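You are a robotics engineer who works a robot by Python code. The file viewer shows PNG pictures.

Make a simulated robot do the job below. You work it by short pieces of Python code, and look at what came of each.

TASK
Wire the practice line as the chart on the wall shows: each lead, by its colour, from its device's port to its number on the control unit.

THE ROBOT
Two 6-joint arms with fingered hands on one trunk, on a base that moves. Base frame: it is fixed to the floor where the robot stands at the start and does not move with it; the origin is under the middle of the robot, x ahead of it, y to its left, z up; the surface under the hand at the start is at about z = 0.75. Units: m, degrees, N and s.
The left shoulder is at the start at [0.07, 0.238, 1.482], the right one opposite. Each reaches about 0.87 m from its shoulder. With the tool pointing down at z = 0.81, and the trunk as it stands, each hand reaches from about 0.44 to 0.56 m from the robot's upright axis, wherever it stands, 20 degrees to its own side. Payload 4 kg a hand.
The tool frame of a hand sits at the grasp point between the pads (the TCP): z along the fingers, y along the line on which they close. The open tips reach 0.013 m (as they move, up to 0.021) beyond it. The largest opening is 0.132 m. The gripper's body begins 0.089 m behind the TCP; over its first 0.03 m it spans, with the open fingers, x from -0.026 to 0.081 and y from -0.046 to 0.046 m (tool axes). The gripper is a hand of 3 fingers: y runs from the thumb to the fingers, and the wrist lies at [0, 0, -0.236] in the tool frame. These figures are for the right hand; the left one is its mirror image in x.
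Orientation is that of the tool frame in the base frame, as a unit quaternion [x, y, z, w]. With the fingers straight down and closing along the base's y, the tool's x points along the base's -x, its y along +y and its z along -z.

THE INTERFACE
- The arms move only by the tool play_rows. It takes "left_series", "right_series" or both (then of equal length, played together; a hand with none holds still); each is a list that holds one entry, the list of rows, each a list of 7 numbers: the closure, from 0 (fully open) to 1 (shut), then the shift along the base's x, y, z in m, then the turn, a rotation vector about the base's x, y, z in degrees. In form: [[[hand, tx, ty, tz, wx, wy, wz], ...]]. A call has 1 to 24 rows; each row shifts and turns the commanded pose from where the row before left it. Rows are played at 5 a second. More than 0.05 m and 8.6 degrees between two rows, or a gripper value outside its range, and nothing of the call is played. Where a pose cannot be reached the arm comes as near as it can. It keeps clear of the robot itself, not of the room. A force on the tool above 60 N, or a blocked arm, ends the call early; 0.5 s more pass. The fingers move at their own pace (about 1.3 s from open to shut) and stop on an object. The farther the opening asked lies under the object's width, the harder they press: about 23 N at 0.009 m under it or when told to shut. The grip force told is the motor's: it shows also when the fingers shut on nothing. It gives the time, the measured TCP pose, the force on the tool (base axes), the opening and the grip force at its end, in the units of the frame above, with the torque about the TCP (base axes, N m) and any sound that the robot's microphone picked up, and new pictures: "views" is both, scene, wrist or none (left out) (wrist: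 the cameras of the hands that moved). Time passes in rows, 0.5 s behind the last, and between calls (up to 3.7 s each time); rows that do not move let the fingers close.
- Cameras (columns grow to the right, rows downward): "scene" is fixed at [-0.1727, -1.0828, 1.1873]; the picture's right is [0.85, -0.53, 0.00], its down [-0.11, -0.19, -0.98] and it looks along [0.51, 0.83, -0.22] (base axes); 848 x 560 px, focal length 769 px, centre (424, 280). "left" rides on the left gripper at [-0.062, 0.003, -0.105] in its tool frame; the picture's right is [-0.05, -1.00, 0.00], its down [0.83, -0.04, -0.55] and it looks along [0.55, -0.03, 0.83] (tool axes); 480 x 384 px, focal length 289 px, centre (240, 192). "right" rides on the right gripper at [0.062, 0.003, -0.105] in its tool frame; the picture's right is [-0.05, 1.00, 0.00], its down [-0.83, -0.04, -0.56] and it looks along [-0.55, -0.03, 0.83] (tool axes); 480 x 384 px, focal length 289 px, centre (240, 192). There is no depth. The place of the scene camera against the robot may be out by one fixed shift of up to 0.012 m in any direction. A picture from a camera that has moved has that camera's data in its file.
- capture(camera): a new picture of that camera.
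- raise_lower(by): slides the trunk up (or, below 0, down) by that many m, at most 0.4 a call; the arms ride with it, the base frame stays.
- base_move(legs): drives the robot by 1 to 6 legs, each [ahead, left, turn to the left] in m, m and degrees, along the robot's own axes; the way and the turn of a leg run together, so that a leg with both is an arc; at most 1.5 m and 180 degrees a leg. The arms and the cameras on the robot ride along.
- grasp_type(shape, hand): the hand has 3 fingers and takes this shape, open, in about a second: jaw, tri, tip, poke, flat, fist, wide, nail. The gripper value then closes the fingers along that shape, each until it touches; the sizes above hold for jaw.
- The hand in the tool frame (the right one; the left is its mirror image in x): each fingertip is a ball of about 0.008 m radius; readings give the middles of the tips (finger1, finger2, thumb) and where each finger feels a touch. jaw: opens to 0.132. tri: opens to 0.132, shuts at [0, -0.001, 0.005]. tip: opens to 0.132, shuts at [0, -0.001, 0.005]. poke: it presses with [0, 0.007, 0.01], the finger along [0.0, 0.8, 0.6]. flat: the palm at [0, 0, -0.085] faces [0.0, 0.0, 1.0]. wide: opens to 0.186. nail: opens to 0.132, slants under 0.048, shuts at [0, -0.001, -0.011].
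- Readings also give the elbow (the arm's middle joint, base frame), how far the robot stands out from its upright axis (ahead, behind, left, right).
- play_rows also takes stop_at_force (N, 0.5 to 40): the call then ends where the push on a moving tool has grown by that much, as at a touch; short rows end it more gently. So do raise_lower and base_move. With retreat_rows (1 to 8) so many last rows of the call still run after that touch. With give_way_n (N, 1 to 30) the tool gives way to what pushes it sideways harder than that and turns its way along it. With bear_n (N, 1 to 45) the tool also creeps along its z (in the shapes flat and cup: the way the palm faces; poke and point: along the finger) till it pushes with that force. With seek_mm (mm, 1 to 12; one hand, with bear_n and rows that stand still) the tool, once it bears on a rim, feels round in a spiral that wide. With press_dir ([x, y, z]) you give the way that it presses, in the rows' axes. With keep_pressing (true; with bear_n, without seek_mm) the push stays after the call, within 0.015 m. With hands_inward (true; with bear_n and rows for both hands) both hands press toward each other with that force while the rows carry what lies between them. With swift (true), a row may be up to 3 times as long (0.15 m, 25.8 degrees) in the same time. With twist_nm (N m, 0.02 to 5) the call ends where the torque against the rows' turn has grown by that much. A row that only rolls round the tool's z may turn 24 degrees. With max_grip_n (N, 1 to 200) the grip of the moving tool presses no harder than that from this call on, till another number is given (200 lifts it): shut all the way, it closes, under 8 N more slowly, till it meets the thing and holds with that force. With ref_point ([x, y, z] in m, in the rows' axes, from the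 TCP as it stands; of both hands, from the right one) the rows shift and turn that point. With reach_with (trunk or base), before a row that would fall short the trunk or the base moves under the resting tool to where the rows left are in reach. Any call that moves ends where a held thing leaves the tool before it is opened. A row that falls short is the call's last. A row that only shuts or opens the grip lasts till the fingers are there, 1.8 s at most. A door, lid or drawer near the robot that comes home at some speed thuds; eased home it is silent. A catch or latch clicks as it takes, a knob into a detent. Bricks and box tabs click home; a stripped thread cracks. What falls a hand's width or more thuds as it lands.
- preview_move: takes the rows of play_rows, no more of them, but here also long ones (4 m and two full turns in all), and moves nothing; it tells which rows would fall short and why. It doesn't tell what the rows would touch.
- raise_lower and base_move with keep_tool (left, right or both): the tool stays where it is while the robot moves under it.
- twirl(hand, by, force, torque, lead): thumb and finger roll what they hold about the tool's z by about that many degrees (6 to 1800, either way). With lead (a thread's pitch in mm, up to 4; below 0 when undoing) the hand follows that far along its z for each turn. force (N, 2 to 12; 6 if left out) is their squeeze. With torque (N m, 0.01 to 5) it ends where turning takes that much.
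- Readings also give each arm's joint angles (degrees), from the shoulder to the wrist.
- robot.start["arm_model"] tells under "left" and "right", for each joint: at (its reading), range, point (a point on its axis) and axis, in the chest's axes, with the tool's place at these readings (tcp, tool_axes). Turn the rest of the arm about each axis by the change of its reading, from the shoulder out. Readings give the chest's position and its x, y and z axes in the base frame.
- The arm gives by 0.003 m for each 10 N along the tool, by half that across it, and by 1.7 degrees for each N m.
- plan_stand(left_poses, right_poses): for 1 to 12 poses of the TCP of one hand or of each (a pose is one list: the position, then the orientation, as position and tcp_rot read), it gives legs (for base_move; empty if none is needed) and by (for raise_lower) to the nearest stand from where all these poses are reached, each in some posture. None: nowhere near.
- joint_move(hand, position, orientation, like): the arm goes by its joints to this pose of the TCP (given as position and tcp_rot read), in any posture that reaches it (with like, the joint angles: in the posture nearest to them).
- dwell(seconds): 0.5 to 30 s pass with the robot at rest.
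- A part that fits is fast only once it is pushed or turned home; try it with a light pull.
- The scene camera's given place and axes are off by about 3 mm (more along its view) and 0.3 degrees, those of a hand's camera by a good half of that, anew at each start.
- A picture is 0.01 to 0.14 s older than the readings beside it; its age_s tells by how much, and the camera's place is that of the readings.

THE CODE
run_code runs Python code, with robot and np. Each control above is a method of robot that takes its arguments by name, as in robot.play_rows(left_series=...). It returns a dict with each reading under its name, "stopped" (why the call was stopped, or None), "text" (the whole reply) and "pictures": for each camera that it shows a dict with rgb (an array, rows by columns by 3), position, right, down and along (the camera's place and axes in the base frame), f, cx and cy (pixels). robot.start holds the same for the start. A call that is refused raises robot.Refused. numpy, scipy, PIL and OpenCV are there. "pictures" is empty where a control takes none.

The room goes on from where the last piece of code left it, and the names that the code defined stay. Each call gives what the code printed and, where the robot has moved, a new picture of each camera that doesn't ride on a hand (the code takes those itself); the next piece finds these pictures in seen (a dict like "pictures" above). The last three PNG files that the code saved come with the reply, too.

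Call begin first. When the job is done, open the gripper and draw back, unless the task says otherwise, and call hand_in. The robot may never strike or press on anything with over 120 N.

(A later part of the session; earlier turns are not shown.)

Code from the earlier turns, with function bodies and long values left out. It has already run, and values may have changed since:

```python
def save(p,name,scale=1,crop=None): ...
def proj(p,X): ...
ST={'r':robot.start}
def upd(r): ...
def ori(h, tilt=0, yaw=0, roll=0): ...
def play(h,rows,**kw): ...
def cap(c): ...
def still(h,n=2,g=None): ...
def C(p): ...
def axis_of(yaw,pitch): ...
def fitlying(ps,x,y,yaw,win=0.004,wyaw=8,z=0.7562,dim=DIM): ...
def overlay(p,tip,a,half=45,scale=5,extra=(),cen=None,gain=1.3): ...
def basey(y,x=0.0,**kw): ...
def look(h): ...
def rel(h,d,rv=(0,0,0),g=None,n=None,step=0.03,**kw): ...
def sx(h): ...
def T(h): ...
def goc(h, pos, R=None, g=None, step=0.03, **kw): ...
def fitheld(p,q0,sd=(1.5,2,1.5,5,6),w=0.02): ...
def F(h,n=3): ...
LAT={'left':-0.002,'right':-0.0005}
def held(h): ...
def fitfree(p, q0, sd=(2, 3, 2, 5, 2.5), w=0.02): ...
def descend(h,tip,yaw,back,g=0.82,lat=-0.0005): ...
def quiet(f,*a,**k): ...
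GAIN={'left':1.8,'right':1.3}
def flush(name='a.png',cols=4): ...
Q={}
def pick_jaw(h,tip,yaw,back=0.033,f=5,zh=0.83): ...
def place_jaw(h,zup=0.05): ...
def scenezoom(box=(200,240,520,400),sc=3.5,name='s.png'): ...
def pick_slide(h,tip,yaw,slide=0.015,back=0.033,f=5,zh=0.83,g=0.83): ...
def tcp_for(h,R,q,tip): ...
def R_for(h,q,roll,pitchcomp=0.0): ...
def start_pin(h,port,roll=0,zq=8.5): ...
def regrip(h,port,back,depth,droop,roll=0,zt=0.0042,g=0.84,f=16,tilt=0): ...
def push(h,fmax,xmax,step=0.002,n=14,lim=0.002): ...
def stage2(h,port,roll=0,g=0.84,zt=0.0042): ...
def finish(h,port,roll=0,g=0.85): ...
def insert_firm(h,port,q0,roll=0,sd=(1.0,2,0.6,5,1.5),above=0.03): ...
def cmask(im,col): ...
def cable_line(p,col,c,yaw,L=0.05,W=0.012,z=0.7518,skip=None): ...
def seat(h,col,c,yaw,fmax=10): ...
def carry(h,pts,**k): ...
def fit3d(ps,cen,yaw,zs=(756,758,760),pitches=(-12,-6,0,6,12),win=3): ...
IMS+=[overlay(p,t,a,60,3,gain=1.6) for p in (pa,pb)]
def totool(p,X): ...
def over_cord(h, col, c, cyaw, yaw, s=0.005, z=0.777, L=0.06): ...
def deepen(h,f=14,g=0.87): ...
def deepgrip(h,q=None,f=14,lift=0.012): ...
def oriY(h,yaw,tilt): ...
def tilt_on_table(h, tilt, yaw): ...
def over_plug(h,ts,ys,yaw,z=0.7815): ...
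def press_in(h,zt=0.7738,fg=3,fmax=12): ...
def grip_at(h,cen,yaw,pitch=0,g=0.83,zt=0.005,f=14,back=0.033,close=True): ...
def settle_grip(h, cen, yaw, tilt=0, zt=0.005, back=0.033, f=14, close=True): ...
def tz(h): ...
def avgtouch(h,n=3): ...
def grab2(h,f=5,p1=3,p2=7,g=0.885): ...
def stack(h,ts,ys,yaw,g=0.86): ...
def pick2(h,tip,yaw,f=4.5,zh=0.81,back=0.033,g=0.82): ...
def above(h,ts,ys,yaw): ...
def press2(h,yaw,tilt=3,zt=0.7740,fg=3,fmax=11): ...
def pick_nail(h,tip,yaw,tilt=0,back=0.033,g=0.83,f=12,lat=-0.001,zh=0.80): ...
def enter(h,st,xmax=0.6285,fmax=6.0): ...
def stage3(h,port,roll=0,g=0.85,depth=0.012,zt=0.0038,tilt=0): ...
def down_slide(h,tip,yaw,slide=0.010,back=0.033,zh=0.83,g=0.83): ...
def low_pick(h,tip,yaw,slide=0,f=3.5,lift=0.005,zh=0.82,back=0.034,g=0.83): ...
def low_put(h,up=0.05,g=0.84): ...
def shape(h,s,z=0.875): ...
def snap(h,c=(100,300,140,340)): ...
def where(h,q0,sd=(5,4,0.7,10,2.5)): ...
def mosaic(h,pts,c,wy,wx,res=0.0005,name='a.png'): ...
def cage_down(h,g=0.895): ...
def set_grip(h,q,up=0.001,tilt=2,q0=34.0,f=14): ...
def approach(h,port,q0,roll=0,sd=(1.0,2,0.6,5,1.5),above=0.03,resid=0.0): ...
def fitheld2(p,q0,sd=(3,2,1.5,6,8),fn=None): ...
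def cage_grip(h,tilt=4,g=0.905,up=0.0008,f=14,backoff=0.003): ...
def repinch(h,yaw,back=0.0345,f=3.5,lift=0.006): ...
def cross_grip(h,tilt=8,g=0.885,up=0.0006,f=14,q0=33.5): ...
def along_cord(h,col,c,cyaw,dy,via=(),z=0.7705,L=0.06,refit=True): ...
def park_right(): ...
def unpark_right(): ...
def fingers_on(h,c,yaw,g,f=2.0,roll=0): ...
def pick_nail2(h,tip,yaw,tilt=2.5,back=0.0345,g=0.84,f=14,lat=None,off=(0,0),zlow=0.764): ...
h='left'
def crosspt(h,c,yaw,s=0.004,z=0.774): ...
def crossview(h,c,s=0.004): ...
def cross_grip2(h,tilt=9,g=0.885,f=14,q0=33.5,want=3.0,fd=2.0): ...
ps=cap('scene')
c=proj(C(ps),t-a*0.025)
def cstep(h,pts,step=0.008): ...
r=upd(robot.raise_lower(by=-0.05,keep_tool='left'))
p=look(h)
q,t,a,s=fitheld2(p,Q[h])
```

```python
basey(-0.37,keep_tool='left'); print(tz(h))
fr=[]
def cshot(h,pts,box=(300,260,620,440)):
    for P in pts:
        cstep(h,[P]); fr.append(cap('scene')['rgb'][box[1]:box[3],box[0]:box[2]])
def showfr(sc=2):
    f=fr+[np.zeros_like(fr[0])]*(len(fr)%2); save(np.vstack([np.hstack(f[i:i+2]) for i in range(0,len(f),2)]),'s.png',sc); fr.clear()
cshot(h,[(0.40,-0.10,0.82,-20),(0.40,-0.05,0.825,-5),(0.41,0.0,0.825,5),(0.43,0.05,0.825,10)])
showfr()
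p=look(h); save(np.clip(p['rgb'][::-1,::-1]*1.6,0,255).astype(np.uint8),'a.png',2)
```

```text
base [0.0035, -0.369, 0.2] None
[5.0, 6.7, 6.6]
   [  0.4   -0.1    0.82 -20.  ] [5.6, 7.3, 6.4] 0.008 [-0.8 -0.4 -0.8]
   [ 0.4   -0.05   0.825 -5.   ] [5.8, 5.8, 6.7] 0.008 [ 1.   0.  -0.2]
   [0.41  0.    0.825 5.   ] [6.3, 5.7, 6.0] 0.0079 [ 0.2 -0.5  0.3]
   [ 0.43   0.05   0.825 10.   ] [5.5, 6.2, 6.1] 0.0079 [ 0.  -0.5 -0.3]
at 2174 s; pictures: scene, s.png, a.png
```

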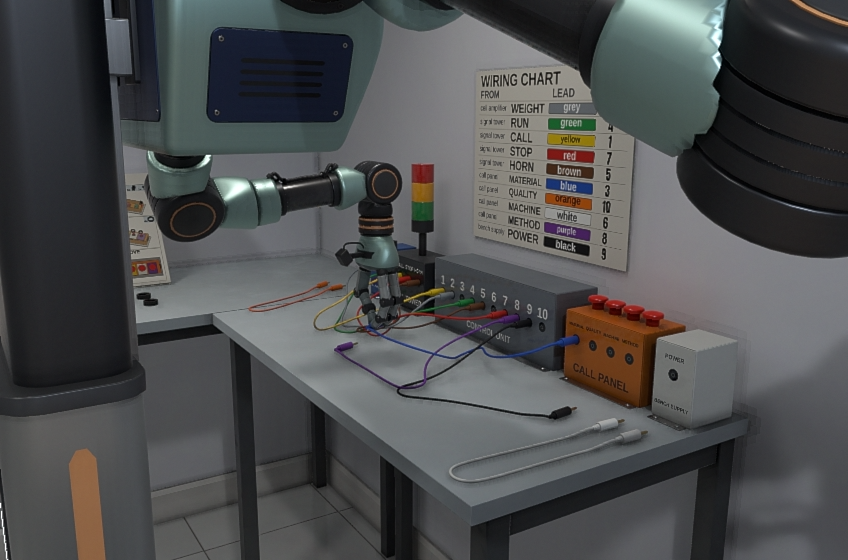

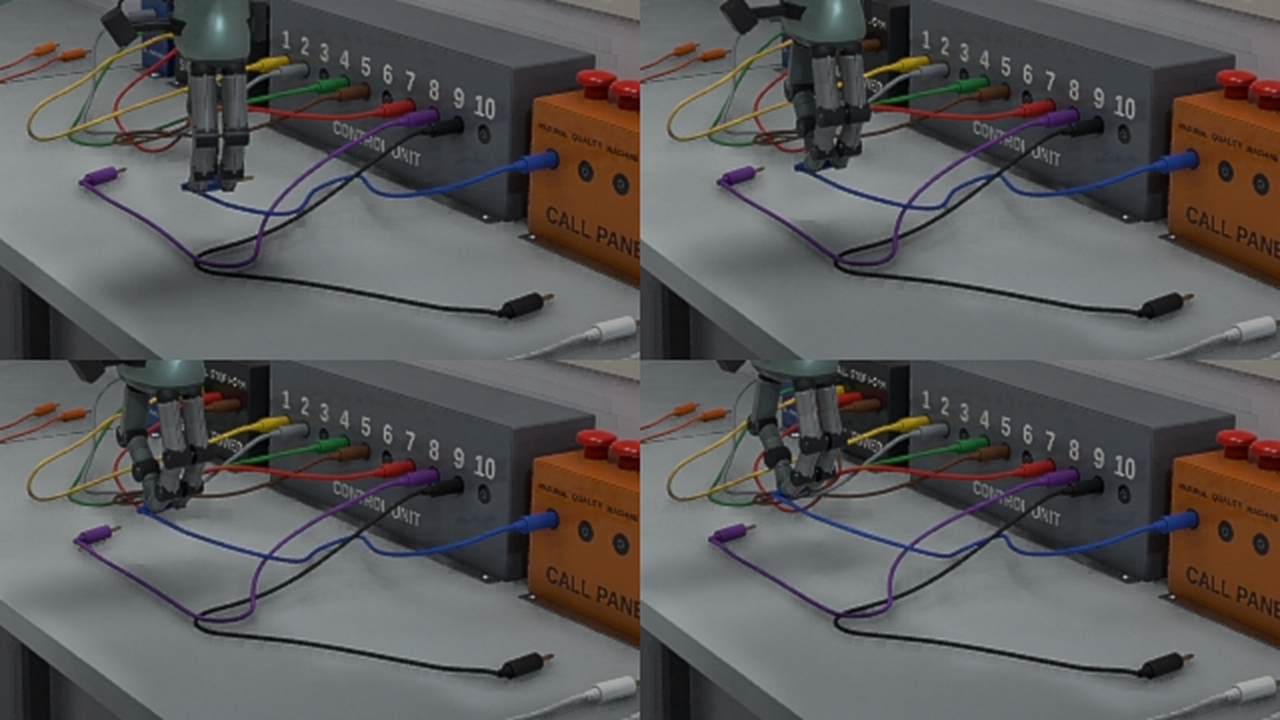

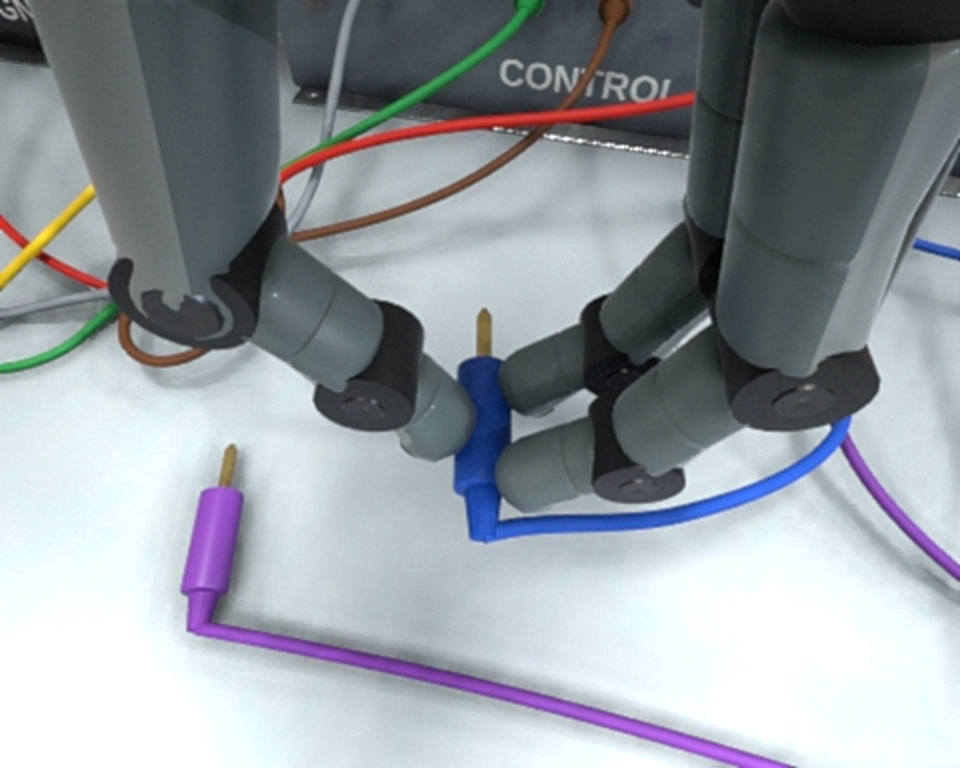

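```python
basey(-0.17,keep_tool='left'); print(tz(h))
cshot(h,[(0.46,0.075,0.84,5),(0.50,0.095,0.85,0),(0.54,0.11,0.855,0),(0.575,0.114,0.855,0)])
showfr()
p=look(h); save(np.clip(p['rgb'][::-1,::-1]*1.6,0,255).astype(np.uint8),'a.png',2)
q,t,a,s=fitheld2(p,Q[h]); print(np.round(q,1),s,avgtouch(h,2))
```

```text
base [-0.0022, -0.2279, 0.2] stopped in leg 1: the held thing left the tool; the commanded pose is now the measured one
None
   [0.46  0.075 0.84  5.   ] None 0.0001 [ 0.1 -0.1  0.4]
Traceback (most recent call last):
  File "code201", line 2, in <module>
    cshot(h,[(0.46,0.075,0.84,5),(0.50,0.095,0.85,0),(0.54,0.11,0.855,0),(0.575,0.114,0.855,0)])
    ~~~~~^^^^^^^^^^^^^^^^^^^^^^^^^^^^^^^^^^^^^^^^^^^^^^^^^^^^^^^^^^^^^^^^^^^^^^^^^^^^^^^^^^^^^^^
  File "code200", line 5, in cshot
    cstep(h,[P]); fr.append(cap('scene')['rgb'][box[1]:box[3],box[0]:box[2]])
    ~~~~~^^^^^^^
  File "code198", line 5, in cstep
    if r['stopped'] or not held(h): raise RuntimeError('plug lost')
                                    ^^^^^^^^^^^^^^^^^^^^^^^^^^^^^^^
RuntimeError: plug lost
at 2180 s; pictures: scene
```

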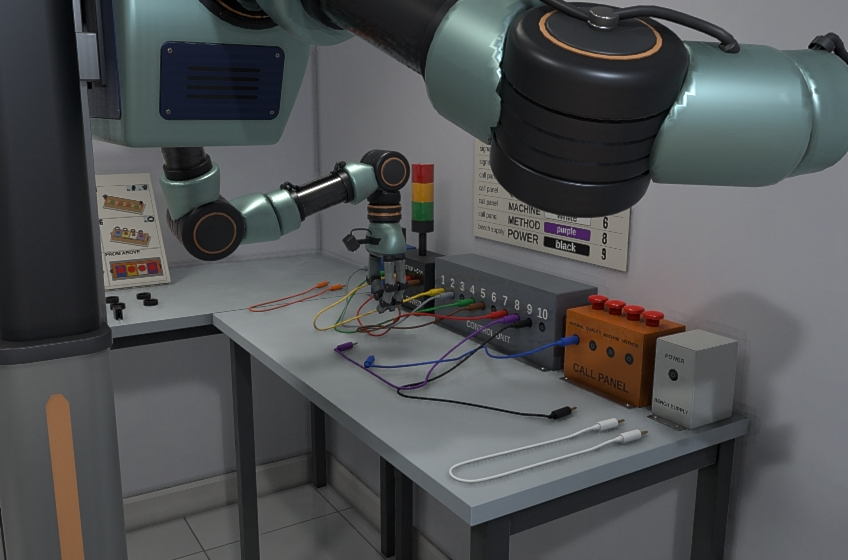

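```python
print(ST['r']['text'][-600:])
goc(h,[0.45,0.075,0.88],ori(h,0,0),g=0.1)
basey(-0.32)
ps=mosaic(h,[(0.42,0.10,0.875),(0.42,0.0,0.875),(0.42,-0.10,0.875),(0.51,-0.10,0.885),(0.51,0.02,0.885)],(0.48,-0.02),0.48,0.32,res=0.00045,name='a.png')
scenezoom((300,270,620,450),3.2)
```

```text
, 0.04]
right_gripper_width: 0.0522
right_gripper_force: 0.1
right_shape: jaw
right_fingertips: [[0.0117, 0.0349, 0.0049], [-0.0116, 0.0341, 0.005], [0.0003, -0.0345, 0.0049]]
right_joint angles: [12.4, 63.7, 0.0, 75.5, 61.9, -95.8, -67.9]
right_elbow: [0.1279, -0.7504, 1.1792]
left joints allow a turn about the tool's z of: [90.0, -250.0]
trunk travel left (down, up): [-0.758, 0.182]
robot x, y, heading: [-0.0022, -0.2279, 0.2]
stands out: [0.499, 0.242, 0.363, 0.687]
chest position: [0.0034, -0.2279, 1.3121]
chest axes: [[1.0, -0.0006, -0.0021], [0.0006, 1.0, 0.0011], [0.0021, -0.0011, 1.0]]
base [0.0002, -0.3207, -0.3] None
at 2193 s; pictures: scene, a.png, s.png
```

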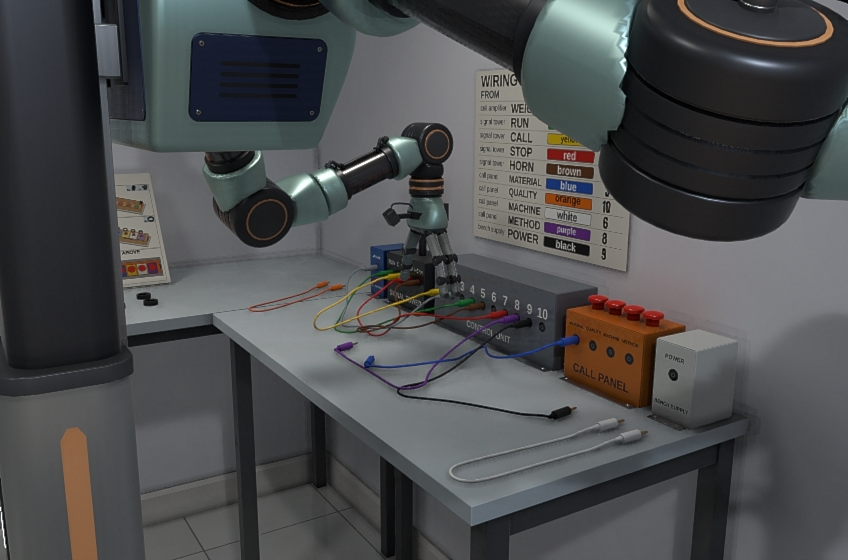

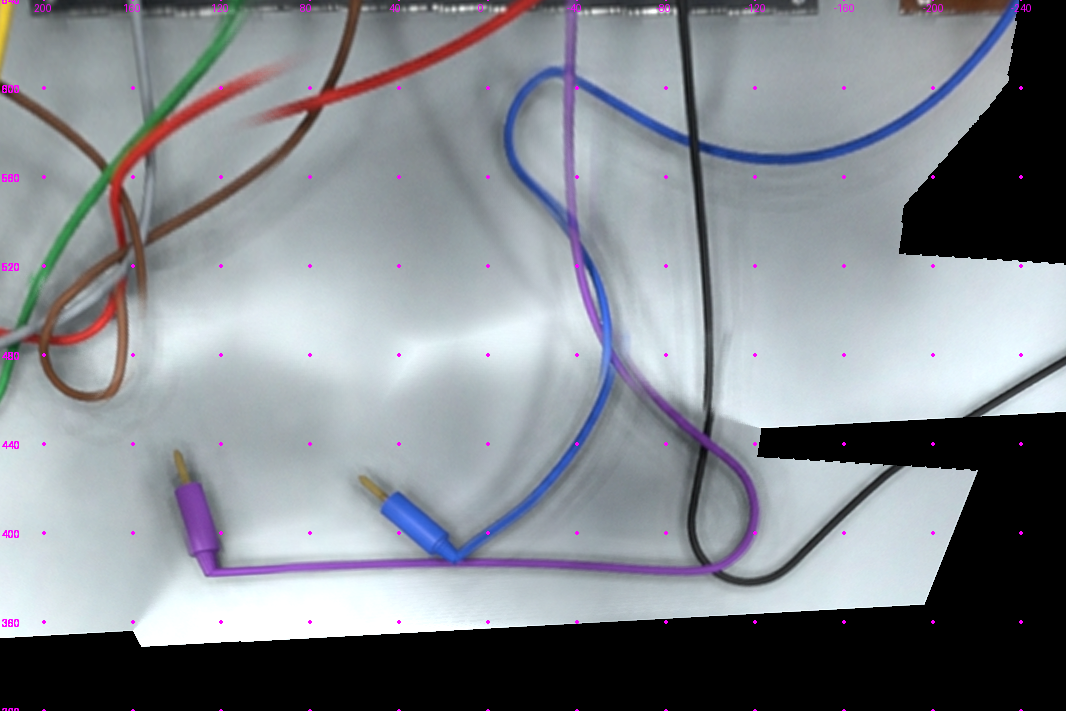

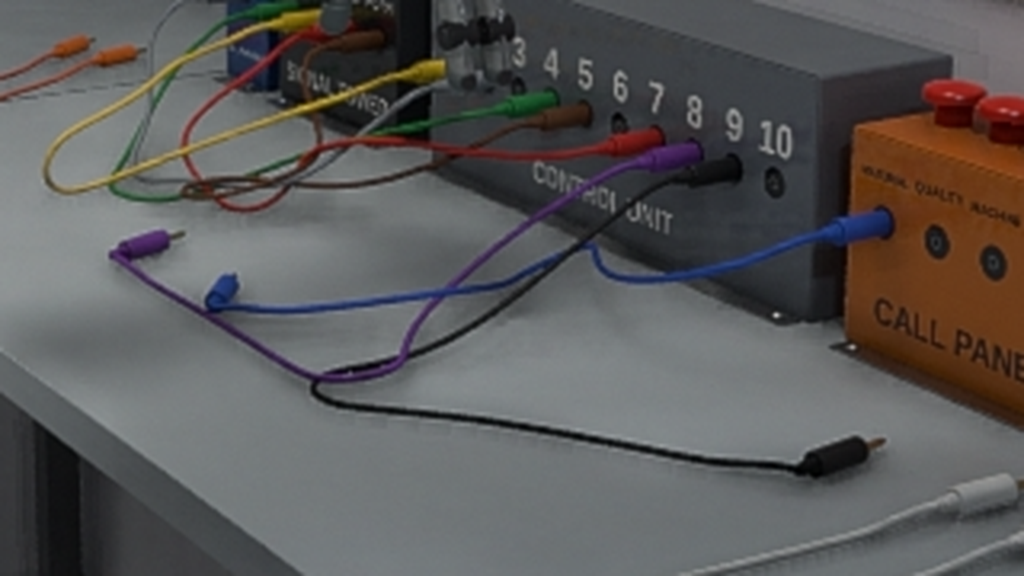

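```python
goc(h,[0.43,-0.05,0.88],ori(h,0,20),g=0.78)
basey(-0.22)
goc(h,[0.404,0.033,0.85],ori(h,0,49),g=0.78); still(h,1)
p=look(h); x,t,a,s=fit3d([p],(0.404,0.033),49,zs=(756,757.5),pitches=(-6,0,6)); print(np.round(x,1),t,s); IMS.append(overlay(p,t,a,75,2.4,gain=GAIN[h]))
t,y,s=fitlying([p],t[0],t[1],x[3],win=0.006); print(t,y,s); IMS.append(overlay(p,t,axis_of(y,0),75,2.4,gain=GAIN[h]))
print(cable_line(p,'purple',(0.386,0.04),90,L=0.06))
flush()
```

```text
base [-0.0032, -0.2174, -0.2] None
[403.3  31.1 755.7  49.3  -1. ] [0.4249 0.0561 0.7552] 5.0677983840190555
[0.4248 0.056  0.7562] 49.26484943330709 5.057729721069336
(array([0.3857, 0.04  , 0.7518]), np.float64(91.41054203000442), 191, (np.float64(-0.0599), np.float64(0.059500000000000004)))
at 2198 s; pictures: scene, a.png
```

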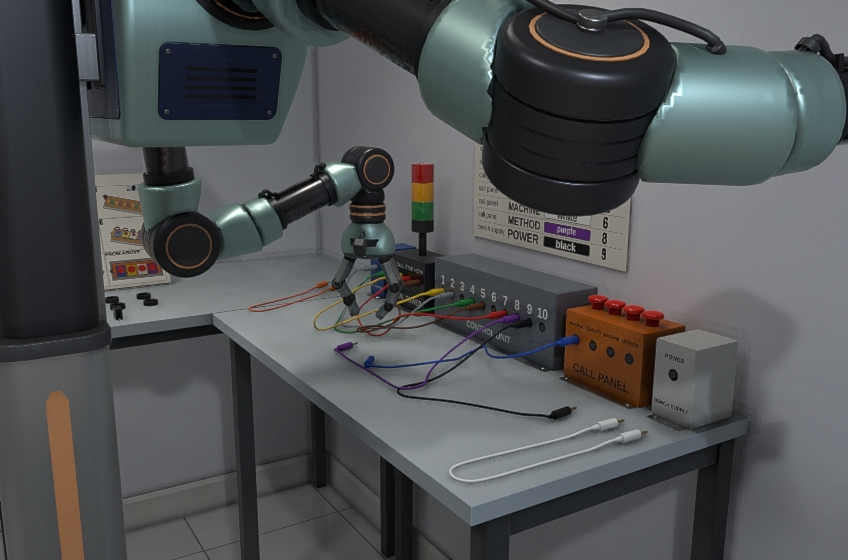

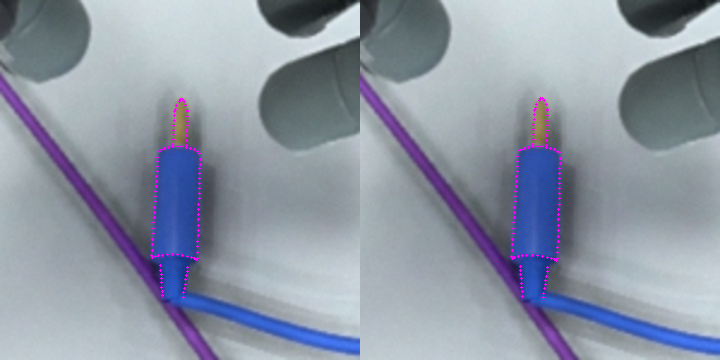

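```python
tip,yaw=low_pick(h,t,y,slide=0.010,g=0.855,lift=0.007)
carry(h,[(0.400,0.031,0.773,33),(0.395,0.031,0.774,19)],step=0.005)
p=over_cord(h,'purple',(0.3859,0.032),91.4,19,s=0.004,z=0.774)
p=crossview(h,(0.39,0.03))
flush()
```

```text
hover fit [0.4235 0.0568 0.7562] 49.2 5.05
fit [0.4239 0.0579 0.7562] 49.3 4.73 corr [0.7 2.2]
after slide [0.  0.5 0. ] 0.1
held False [30.2 -2.4  9.9 -0.3 -2.2] 4.12 None 0.0051 [0.4029 0.031  0.7709]
Traceback (most recent call last):
  File "code204", line 1, in <module>
    tip,yaw=low_pick(h,t,y,slide=0.010,g=0.855,lift=0.007)
            ~~~~~~~~^^^^^^^^^^^^^^^^^^^^^^^^^^^^^^^^^^^^^^
  File "code119", line 17, in low_pick
    if not held(h): raise RuntimeError('not picked')
                    ^^^^^^^^^^^^^^^^^^^^^^^^^^^^^^^^
RuntimeError: not picked
at 2213 s; pictures: scene
```

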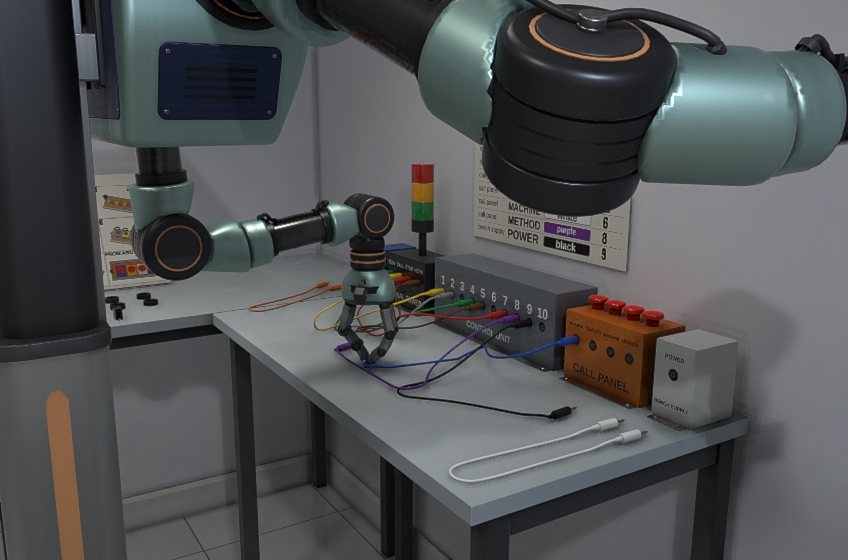

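```python
snap(h); flush(); print(T(h))
```

```text
t=2212.9 p=[0.4028 0.0295 0.7722] F=[-0.12, 0.48, 0.43] w=0.0051 gf=3.6 tips=[[8.2, 4.7], [8.1, 4.6], [-9.1, 2.6]] touch=None
at 2213 s; pictures: a.png
```

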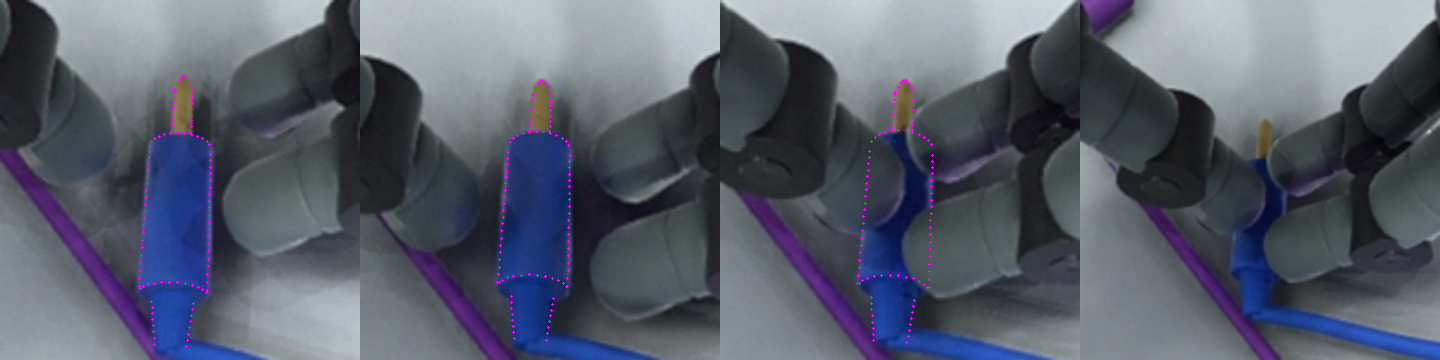

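```python
play(h,[[0.85,0,0,0,0,0,0]]*3); still(h,1)
p=look(h); t,y,s=fitlying([p],0.4239,0.0579,49.3,win=0.004,wyaw=4); print(t,y,s)
a=axis_of(y,0); R=ori(h,0,y); c=t-a*0.022-R.apply([0,LAT[h],0])
goc(h,[c[0],c[1],0.769],R,step=0.006); r=quiet(rel,h,[0,0,-0.010],n=10,stop_at_force=2.0); print('down',look(h)['tcp'],F(h,2))
rel(h,[0,0,0.0004],n=1); rel(h,-a*0.016,step=0.004,g=0.83); still(h,1); snap(h); rel(h,a*0.004,n=2); still(h,1)
p=look(h); t,y,s=fitlying([p],t[0],t[1],y,win=0.004,wyaw=4); e=p['R'].inv().apply(t-axis_of(y,0)*0.034-p['tcp']); e[2]=0; e[1]-=LAT[h]; print(t,y,s,np.round(e*1000,1),p['tcp'])
IMS.append(overlay(p,t,axis_of(y,0),75,2.4,gain=GAIN[h]))
flush()
```

```text
[0.4204 0.0575 0.7562] 51.234334296716185 4.627305507659912
down [0.4084 0.0384 0.7641] [-0.1  -0.31  0.04]
[0.4201 0.0561 0.7562] 51.21492989903418 4.599145889282227 [-0.9 -0.5  0. ] [0.4013 0.0288 0.764 ]
at 2221 s; pictures: scene, a.png
```

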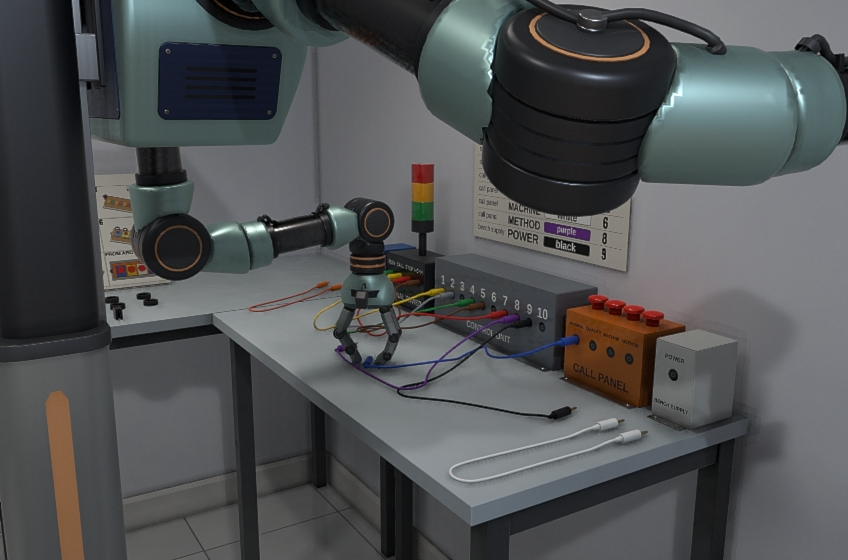

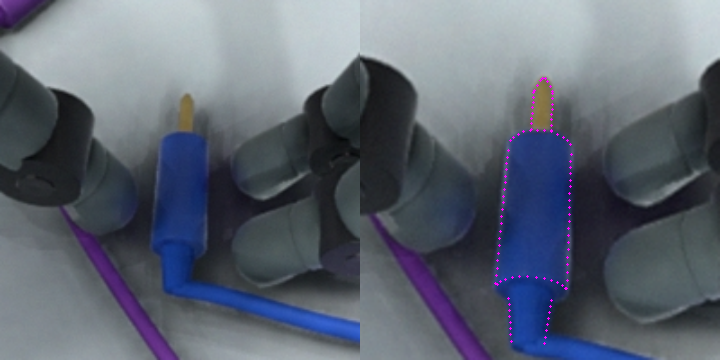

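```python
rel(h,p['R'].apply(e),n=1); quiet(rel,h,[0,0,-0.005],n=6,stop_at_force=2.0)
grab2(h,3.5,3,5)
rel(h,[0,0,0.007],n=3); still(h,1)
p=look(h); q,t,a,s=fitheld(p,[34,LAT[h]*1000,8.3,-1,0],sd=(1.5,2,1.0,5,2.5)); Q[h]=q
IMS.append(overlay(p,t,a,75,2.4,gain=GAIN[h])); print('held',held(h),np.round(q,1),round(s,2),tz(h),ST['r'][h+'_gripper_width'],p['tcp'])
print(cable_line(p,'purple',(0.380,0.03),90,L=0.06))
flush()
```

```text
grab2 0.7634 0.7638 0.7639 [9.0, 5.8, 10.7] [7.8, 6.0, 9.0] 0.0082
held True [32.4 -1.8  8.5  0.1  0.4] 4.46 [6.9, 6.7, 6.0] 0.007 [0.4004 0.0279 0.7681]
(array([0.3799, 0.03  , 0.7518]), np.float64(91.29835638156354), 130, (np.float64(-0.0599), np.float64(0.0175)))
at 2228 s; pictures: scene, a.png
```

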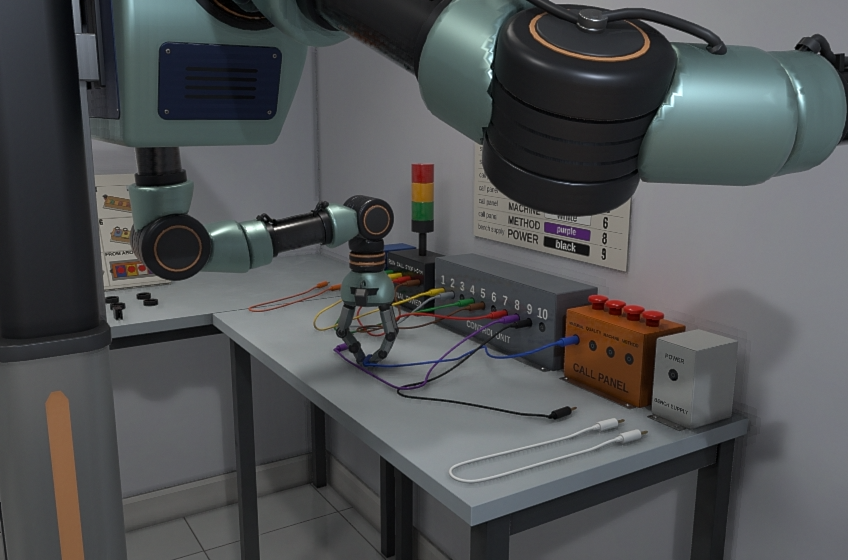

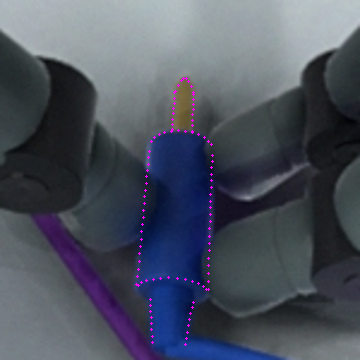

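```python
carry(h,[(0.397,0.029,0.772,35),(0.388,0.030,0.773,19)],step=0.005)
p=over_cord(h,'purple',(0.3799,0.030),91.3,19,s=0.0035,z=0.773)
def cage(h,tilt,g=0.885,fd=1.5,bear=2.5,q=None,first=True):
    p=look(h); fw=p['R'].apply([sx(h),0,0]); yaw=np.degrees(np.arctan2(fw[1],fw[0]))
    if first:
        quiet(rel,h,[0,0,-0.012],n=8,stop_at_force=1.0); play(h,[[g,0,0,0,0,0,0]]*2)
    p=look(h); rel(h,[0,0,0.0005],(ori(h,tilt,yaw)*p['R'].inv()).as_rotvec(degrees=True),n=3,ref_point=list(map(float,p['R'].apply([sx(h)*-0.012,0,0.005]))))
    quiet(rel,h,[0,0,-0.008],n=8,stop_at_force=fd); z0=look(h)['tcp'][2]
    if bear: play(h,[[g,0,0,0,0,0,0]]*4,bear_n=bear)
    p=look(h); q,t,a,s=fitheld2(p,q if q is not None else [Q[h][0],Q[h][1],5.0,Q[h][3],3],fn=fitfree)
    print('  caged',tilt,round(z0,4),np.round(p['tcp'],4),np.round(q,1),round(s,2),T(h)); IMS.append(overlay(p,t,a,75,2.4,gain=GAIN[h])); return q
q=cage(h,8)
flush()
```

```text
cord [0.3816 0.03   0.7518] 90.9 (28, (np.float64(-0.0599), np.float64(0.059500000000000004))) err -1.0
  caged 8 0.7664 [0.3778 0.0265 0.7664] [ 28.4  -2.4   5.9 -10.9   1.2] 4.63 t=2238.3 p=[0.3778 0.0268 0.7656] F=[0.02, -0.29, 1.28] w=0.015 gf=0.0 tips=[[14.4, 5.4], [15.2, 4.9], [-16.5, 3.8]] touch=[[-0.016, 0.0128, 0.013], None, None]
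at 2238 s; pictures: scene, a.png
```

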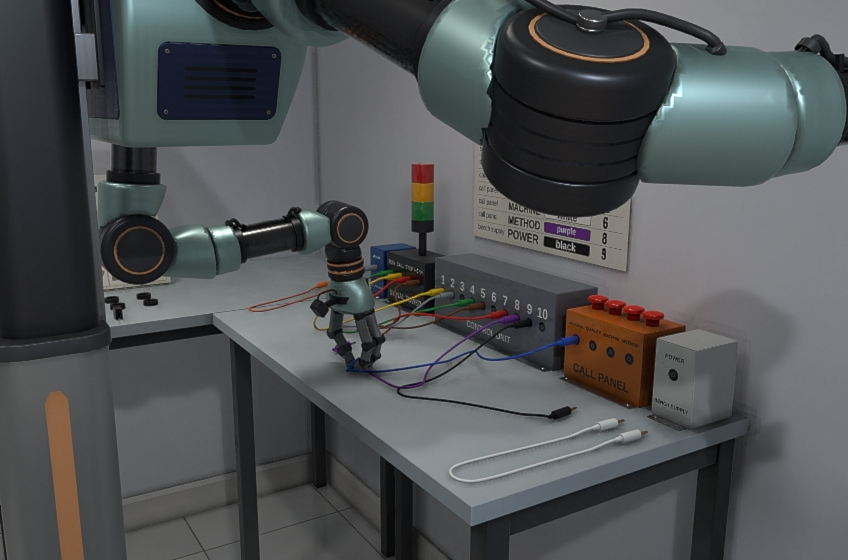

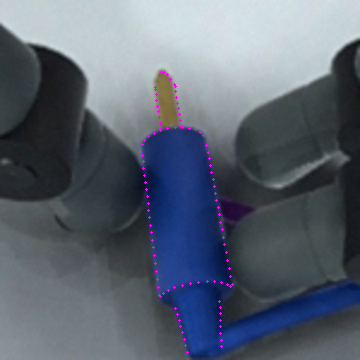

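```python
p=look(h); fw=axis_of(19,0)
rel(h,[0,0,0.001],n=1); rel(h,-fw*0.004,n=2)
p=look(h); rel(h,[0,0,0],(ori(h,7,20,-5.5)*p['R'].inv()).as_rotvec(degrees=True),n=3,ref_point=list(map(float,p['R'].apply([-0.0116,0.0144,0.0054]))))
quiet(rel,h,[0,0,-0.005],n=5,stop_at_force=1.5); play(h,[[0.885,0,0,0,0,0,0]]*4,bear_n=2.5)
p=look(h); q,t,a,s=fitheld2(p,[32.4,-2,5,-9,2],fn=fitfree); print(np.round(p['tcp'],4),np.round(q,1),round(s,2),T(h)); IMS.append(overlay(p,t,a,75,2.4,gain=GAIN[h]))
print([np.round(p['tcp']+p['R'].apply(x),4) for x in ST['r'][h+'_fingertips']],t-a*0.033)
flush()
```

```text
[0.3733 0.027  0.7674] [ 26.9  -1.6   6.3 -13.8  -0.3] 4.56 t=2242.7 p=[0.3723 0.0272 0.7679] F=[-0.13, 0.09, 2.3] w=0.0151 gf=0.1 tips=[[15.7, 5.8], [15.2, 4.9], [-16.5, 3.8]] touch=[None, None, [-0.0045, -0.0187, 0.0137]]
[array([0.3682, 0.0079, 0.7616]), array([0.3906, 0.0169, 0.7654]), array([0.3678, 0.0422, 0.762 ])] [0.368  0.0261 0.7603]
at 2243 s; pictures: scene, a.png
```

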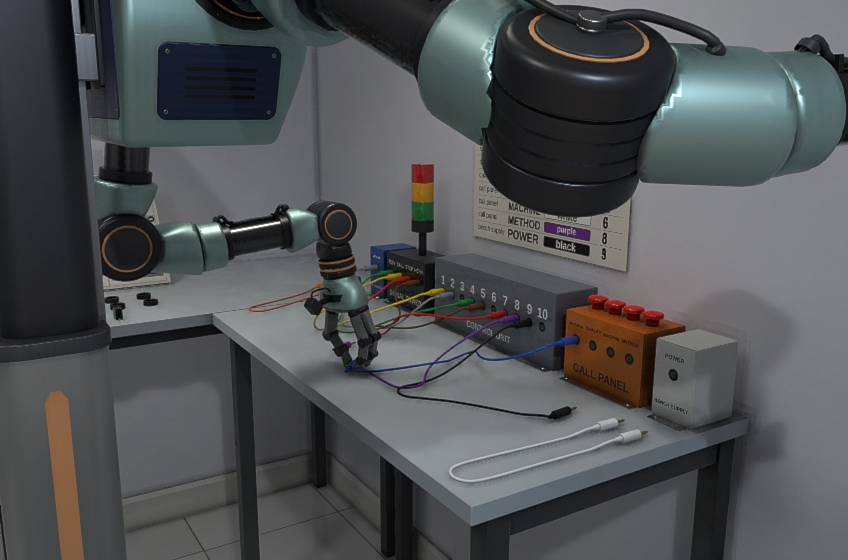

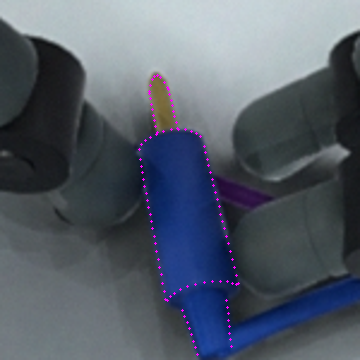

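```python
p=look(h); rel(h,[0,0,0.0008],(ori(h,4,26,0)*p['R'].inv()).as_rotvec(degrees=True),n=3,ref_point=list(map(float,p['R'].apply([0,-0.0165,0.004]))),g=0.86)
still(h,1); q=[27,-1.6,6,-8,3]
for i in range(3):
    p=look(h); q,t,a,s=fitheld2(p,q,fn=fitfree); print(np.round(p['tcp'],4),np.round(q,1),round(s,2),np.round(t-a*0.033,4),tz(h)); IMS.append(overlay(p,t,a,75,2.4,gain=GAIN[h]))
    e=np.array([(q[0]-34.5)/1000,q[1]/1000-LAT[h],0])
    if abs(e[0])<0.001 and abs(e[1])<0.0012: break
    d=p['R'].apply(e); d[2]=0; rel(h,d,step=0.003); still(h,1); q[0]-=e[0]*1000; q[1]-=e[1]*1000
flush()
```

```text
[0.376  0.0256 0.7652] [ 24.4  -0.2   6.3 -11.2   2.3] 4.74 [0.3687 0.0222 0.7582] None
[0.3681 0.0202 0.7647] [ 28.4  -0.9   7.6 -16.2  -4.8] 4.56 [0.3641 0.0192 0.7568] None
[0.3632 0.0165 0.7653] [ 27.4  -1.2   8.3 -18.   -3.7] 4.62 [0.3583 0.0154 0.7567] None
at 2249 s; pictures: scene, a.png
```

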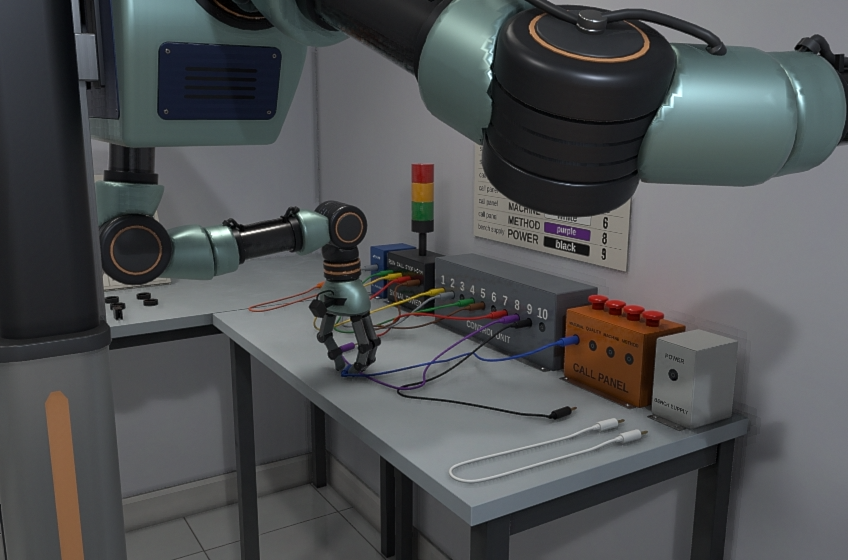

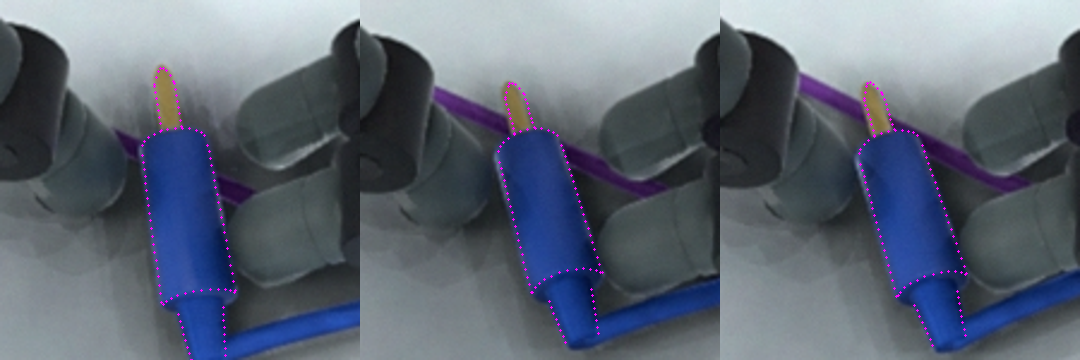

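```python
rel(h,[-0.012,-0.002,0],step=0.003); still(h,1)
p=look(h); t,y,s=fitlying([p],t[0]-0.012,t[1]-0.002,44,win=0.006,wyaw=12); print(t,y,s); IMS.append(overlay(p,t,axis_of(y,0),90,2.4,gain=GAIN[h]))
rel(h,[0,0,0.012],n=2); R=ori(h,0,y); c=t-axis_of(y,0)*0.032-R.apply([0,LAT[h],0]); goc(h,[c[0],c[1],0.775],R,g=0.85,step=0.006); still(h,1)
p=look(h); t,y,s=fitlying([p],t[0],t[1],y,win=0.006,wyaw=8); print(t,y,s); IMS.append(overlay(p,t,axis_of(y,0),90,2.4,gain=GAIN[h]))
p=crossview(h,(0.36,0.01))
flush()
```

```text
[0.3605 0.0347 0.7562] 48.329160929824724 4.7029829025268555
[0.356  0.036  0.7562] 59.00195342208161 4.6697564125061035
X [0.3423 0.0136 0.7746] None [0.34, 0.0092, 0.7753]
at 2254 s; pictures: scene, b.png, a.png
```

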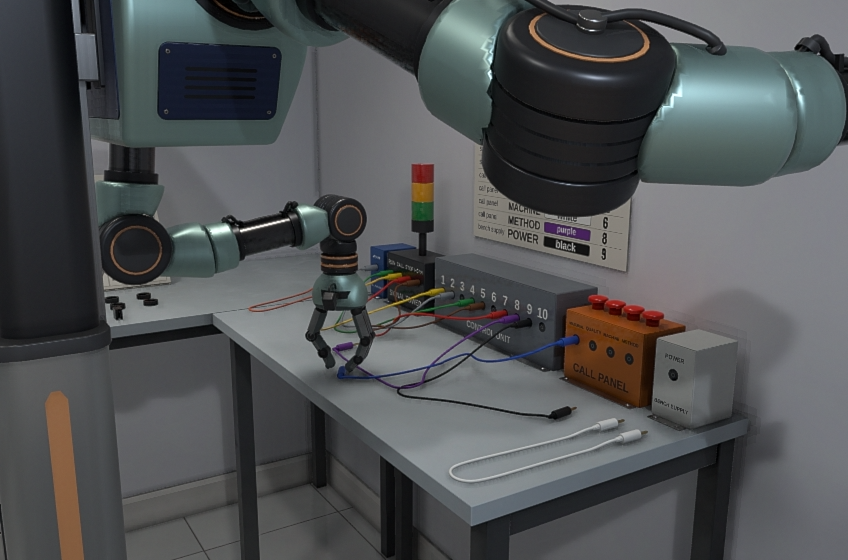

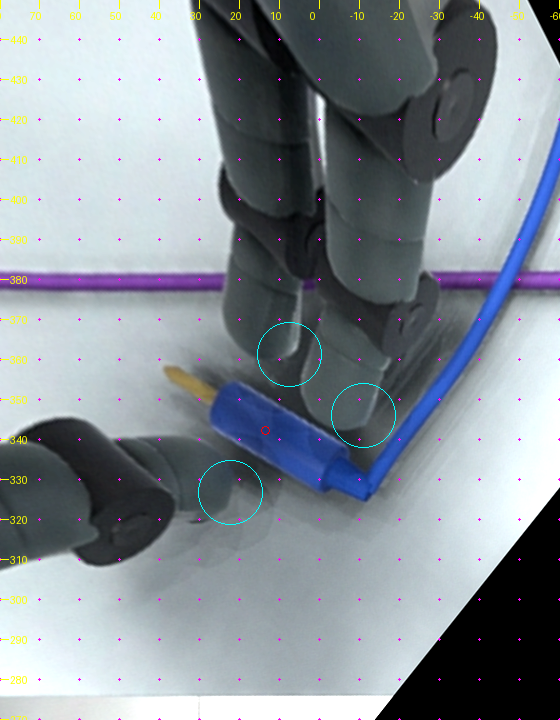

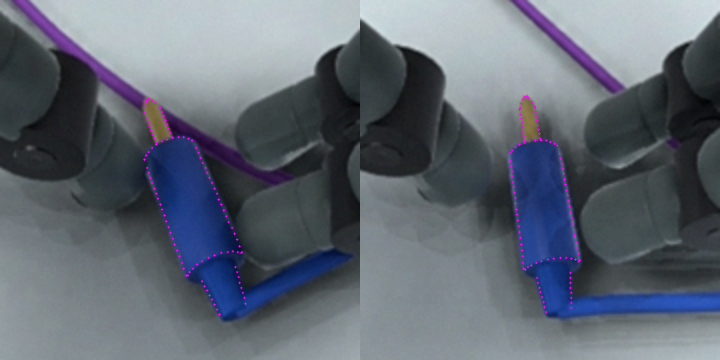

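```python
tip,yaw=descend(h,t,y,0.033,g=0.85,lat=LAT[h])
grab2(h,3.5,3,5)
rel(h,[0,0,0.007],n=3); still(h,1)
p=look(h); q,t,a,s=fitheld(p,[33,LAT[h]*1000,8.3,-1,0],sd=(1.5,2,1.0,5,2.5)); Q[h]=q
IMS.append(overlay(p,t,a,75,2.4,gain=GAIN[h])); print('held',held(h),np.round(q,1),round(s,2),tz(h),ST['r'][h+'_gripper_width'],p['tcp'])
if held(h):
    along_cord(h,'purple',(0.379,0.065),90.5,17,via=[(0.345,0.03,0.769,85),(0.35,0.05,0.771,107),(0.365,0.06,0.772,107)],z=0.7712)
    p=crossview(h,(0.38,0.06),s=0)
flush()
```

```text
fit [0.3556 0.0367 0.7562] 58.9 4.62 corr [-0.  1.]
STOPPED stopped in row 2 (left hand): the held thing left the tool; the commanded pose is now the measured one
  grab2 0.7638 0.764 0.764 [5.3, 6.1, 10.7] [5.5, 6.0, 10.2] 0.009
held True [33.  -1.9  8.3 -0.7  0.7] 4.63 [5.6, 5.8, 7.0] 0.0088 [0.3408 0.0071 0.769 ]
  cord [0.3795 0.065  0.7518] 90.6 (95, (np.float64(-0.0599), np.float64(0.0589))) err -0.6 [5.9, 6.9, 7.1]
X [0.3788 0.0647 0.7702] [6.0, 5.8, 7.1] [0.3803, 0.0644, 0.7708]
at 2268 s; pictures: scene, b.png, a.png
```

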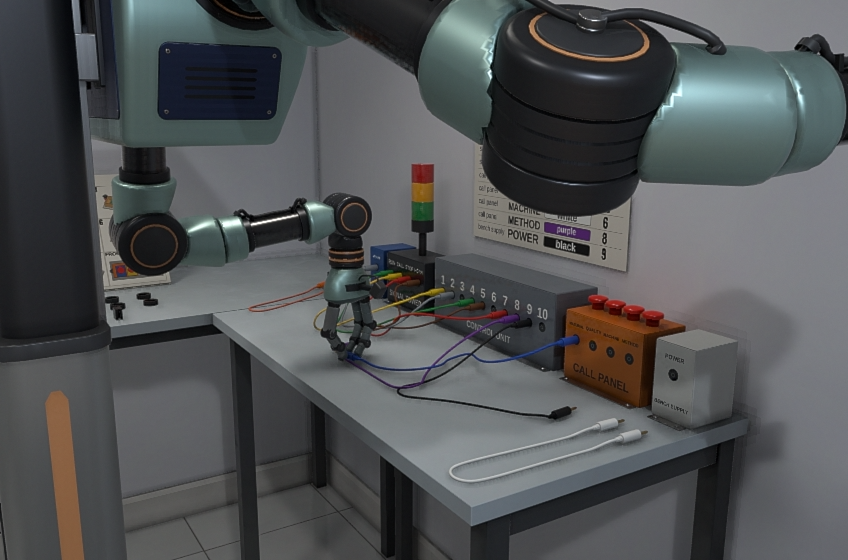

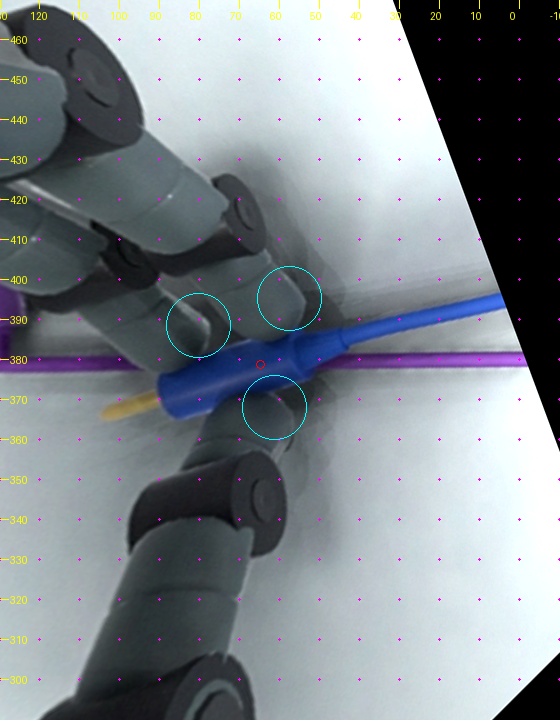

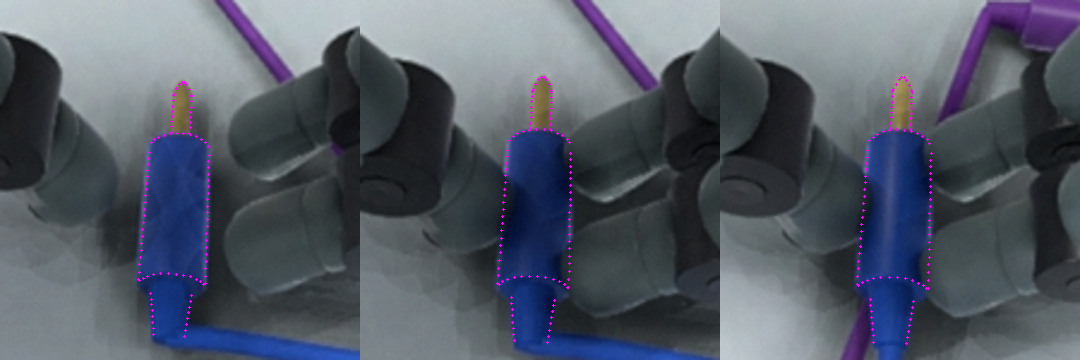

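```python
q=cage_grip(h,tilt=3,g=0.895,backoff=0,up=0.0003,f=12)
flush()
```

```text
caged 0.7683 [0.3815 0.066  0.764 ] [32.5 -2.1  4.2  5.1 -3.3] 4.76 0.0121
   [5.1, 5.4, 3.9] 0.0066 11.8
  deep True [33.1  0.4  4.8 -0.1 -0.6] 4.66 (array([4.4, 5.2, 4.5]), np.float64(5.4))
at 2281 s; pictures: scene, a.png
```

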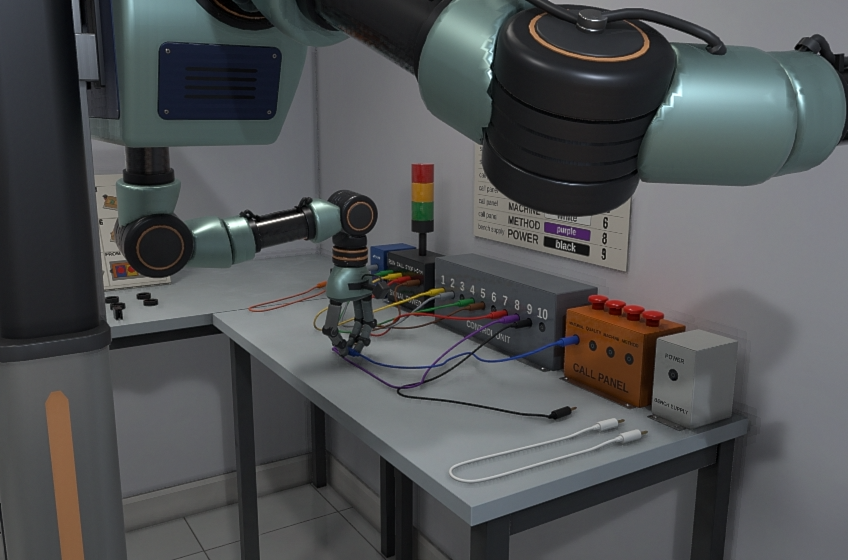

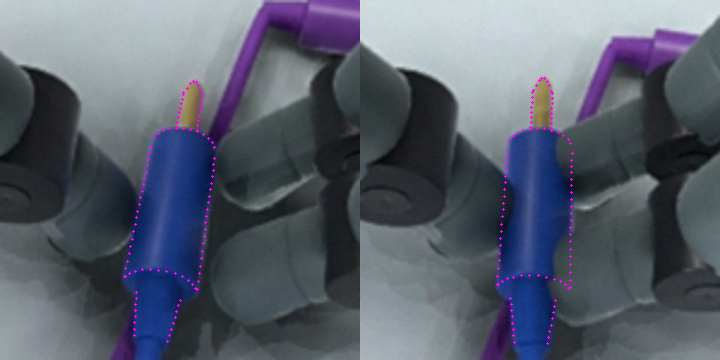

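```python
cstep(h,[(0.40,0.06,0.79,70),(0.43,0.06,0.81,35),(0.47,0.08,0.835,5),(0.53,0.105,0.855,0)],step=0.012)
still(h,1); p=look(h); q,t,a,s=fitheld2(p,Q[h]); print(np.round(q,1),s,tz(h)); IMS.append(overlay(p,t,a,75,2.4,gain=GAIN[h]))
st=approach(h,'3',q,0,above=0.032,resid=0)
print(T(h)); snap(h,(0,384,48,432))
flush(); scenezoom((330,250,600,420),3.6)
```

```text
[ 0.4   0.06  0.79 70.  ] [4.4, 4.9, 4.5] 0.0063 [-0.4  0.  -0.8]
   [ 0.43  0.06  0.81 35.  ] [4.6, 5.0, 4.2] 0.0063 [-0.3  0.1 -0.4]
   [0.47  0.08  0.835 5.   ] [3.9, 5.1, 4.2] 0.0063 [0.5 0.4 0. ]
   [0.53  0.105 0.855 0.   ] [4.2, 4.7, 4.2] 0.0063 [-0.2  0.5  0.6]
[33.3 -0.   5.   1.3 -0.8] 4.965451759577937 [4.0, 4.8, 3.9]
  align [33.3 -0.1  5.   1.5 -0.8] d [10.9 -0.3 -0.9] ax [-0.2  0. ] 4.51 0.94
  align [33.2 -0.3  5.   1.6 -1.2] d [1.7 0.  0.6] ax [-0.3 -0.4] 4.45 0.81
t=2297.0 p=[0.6139 0.1136 0.8258] F=[-0.05, 0.1, -0.17] w=0.006 gf=12.3 tips=[[11.1, 5.1], [9.8, 4.9], [-10.7, 3.7]] touch=[[-11.2, 6.5, 4.0], [12.6, 7.7, 5.0], [-0.7, -5.1, 4.4]]
at 2297 s; pictures: scene, a.png, s.png
```

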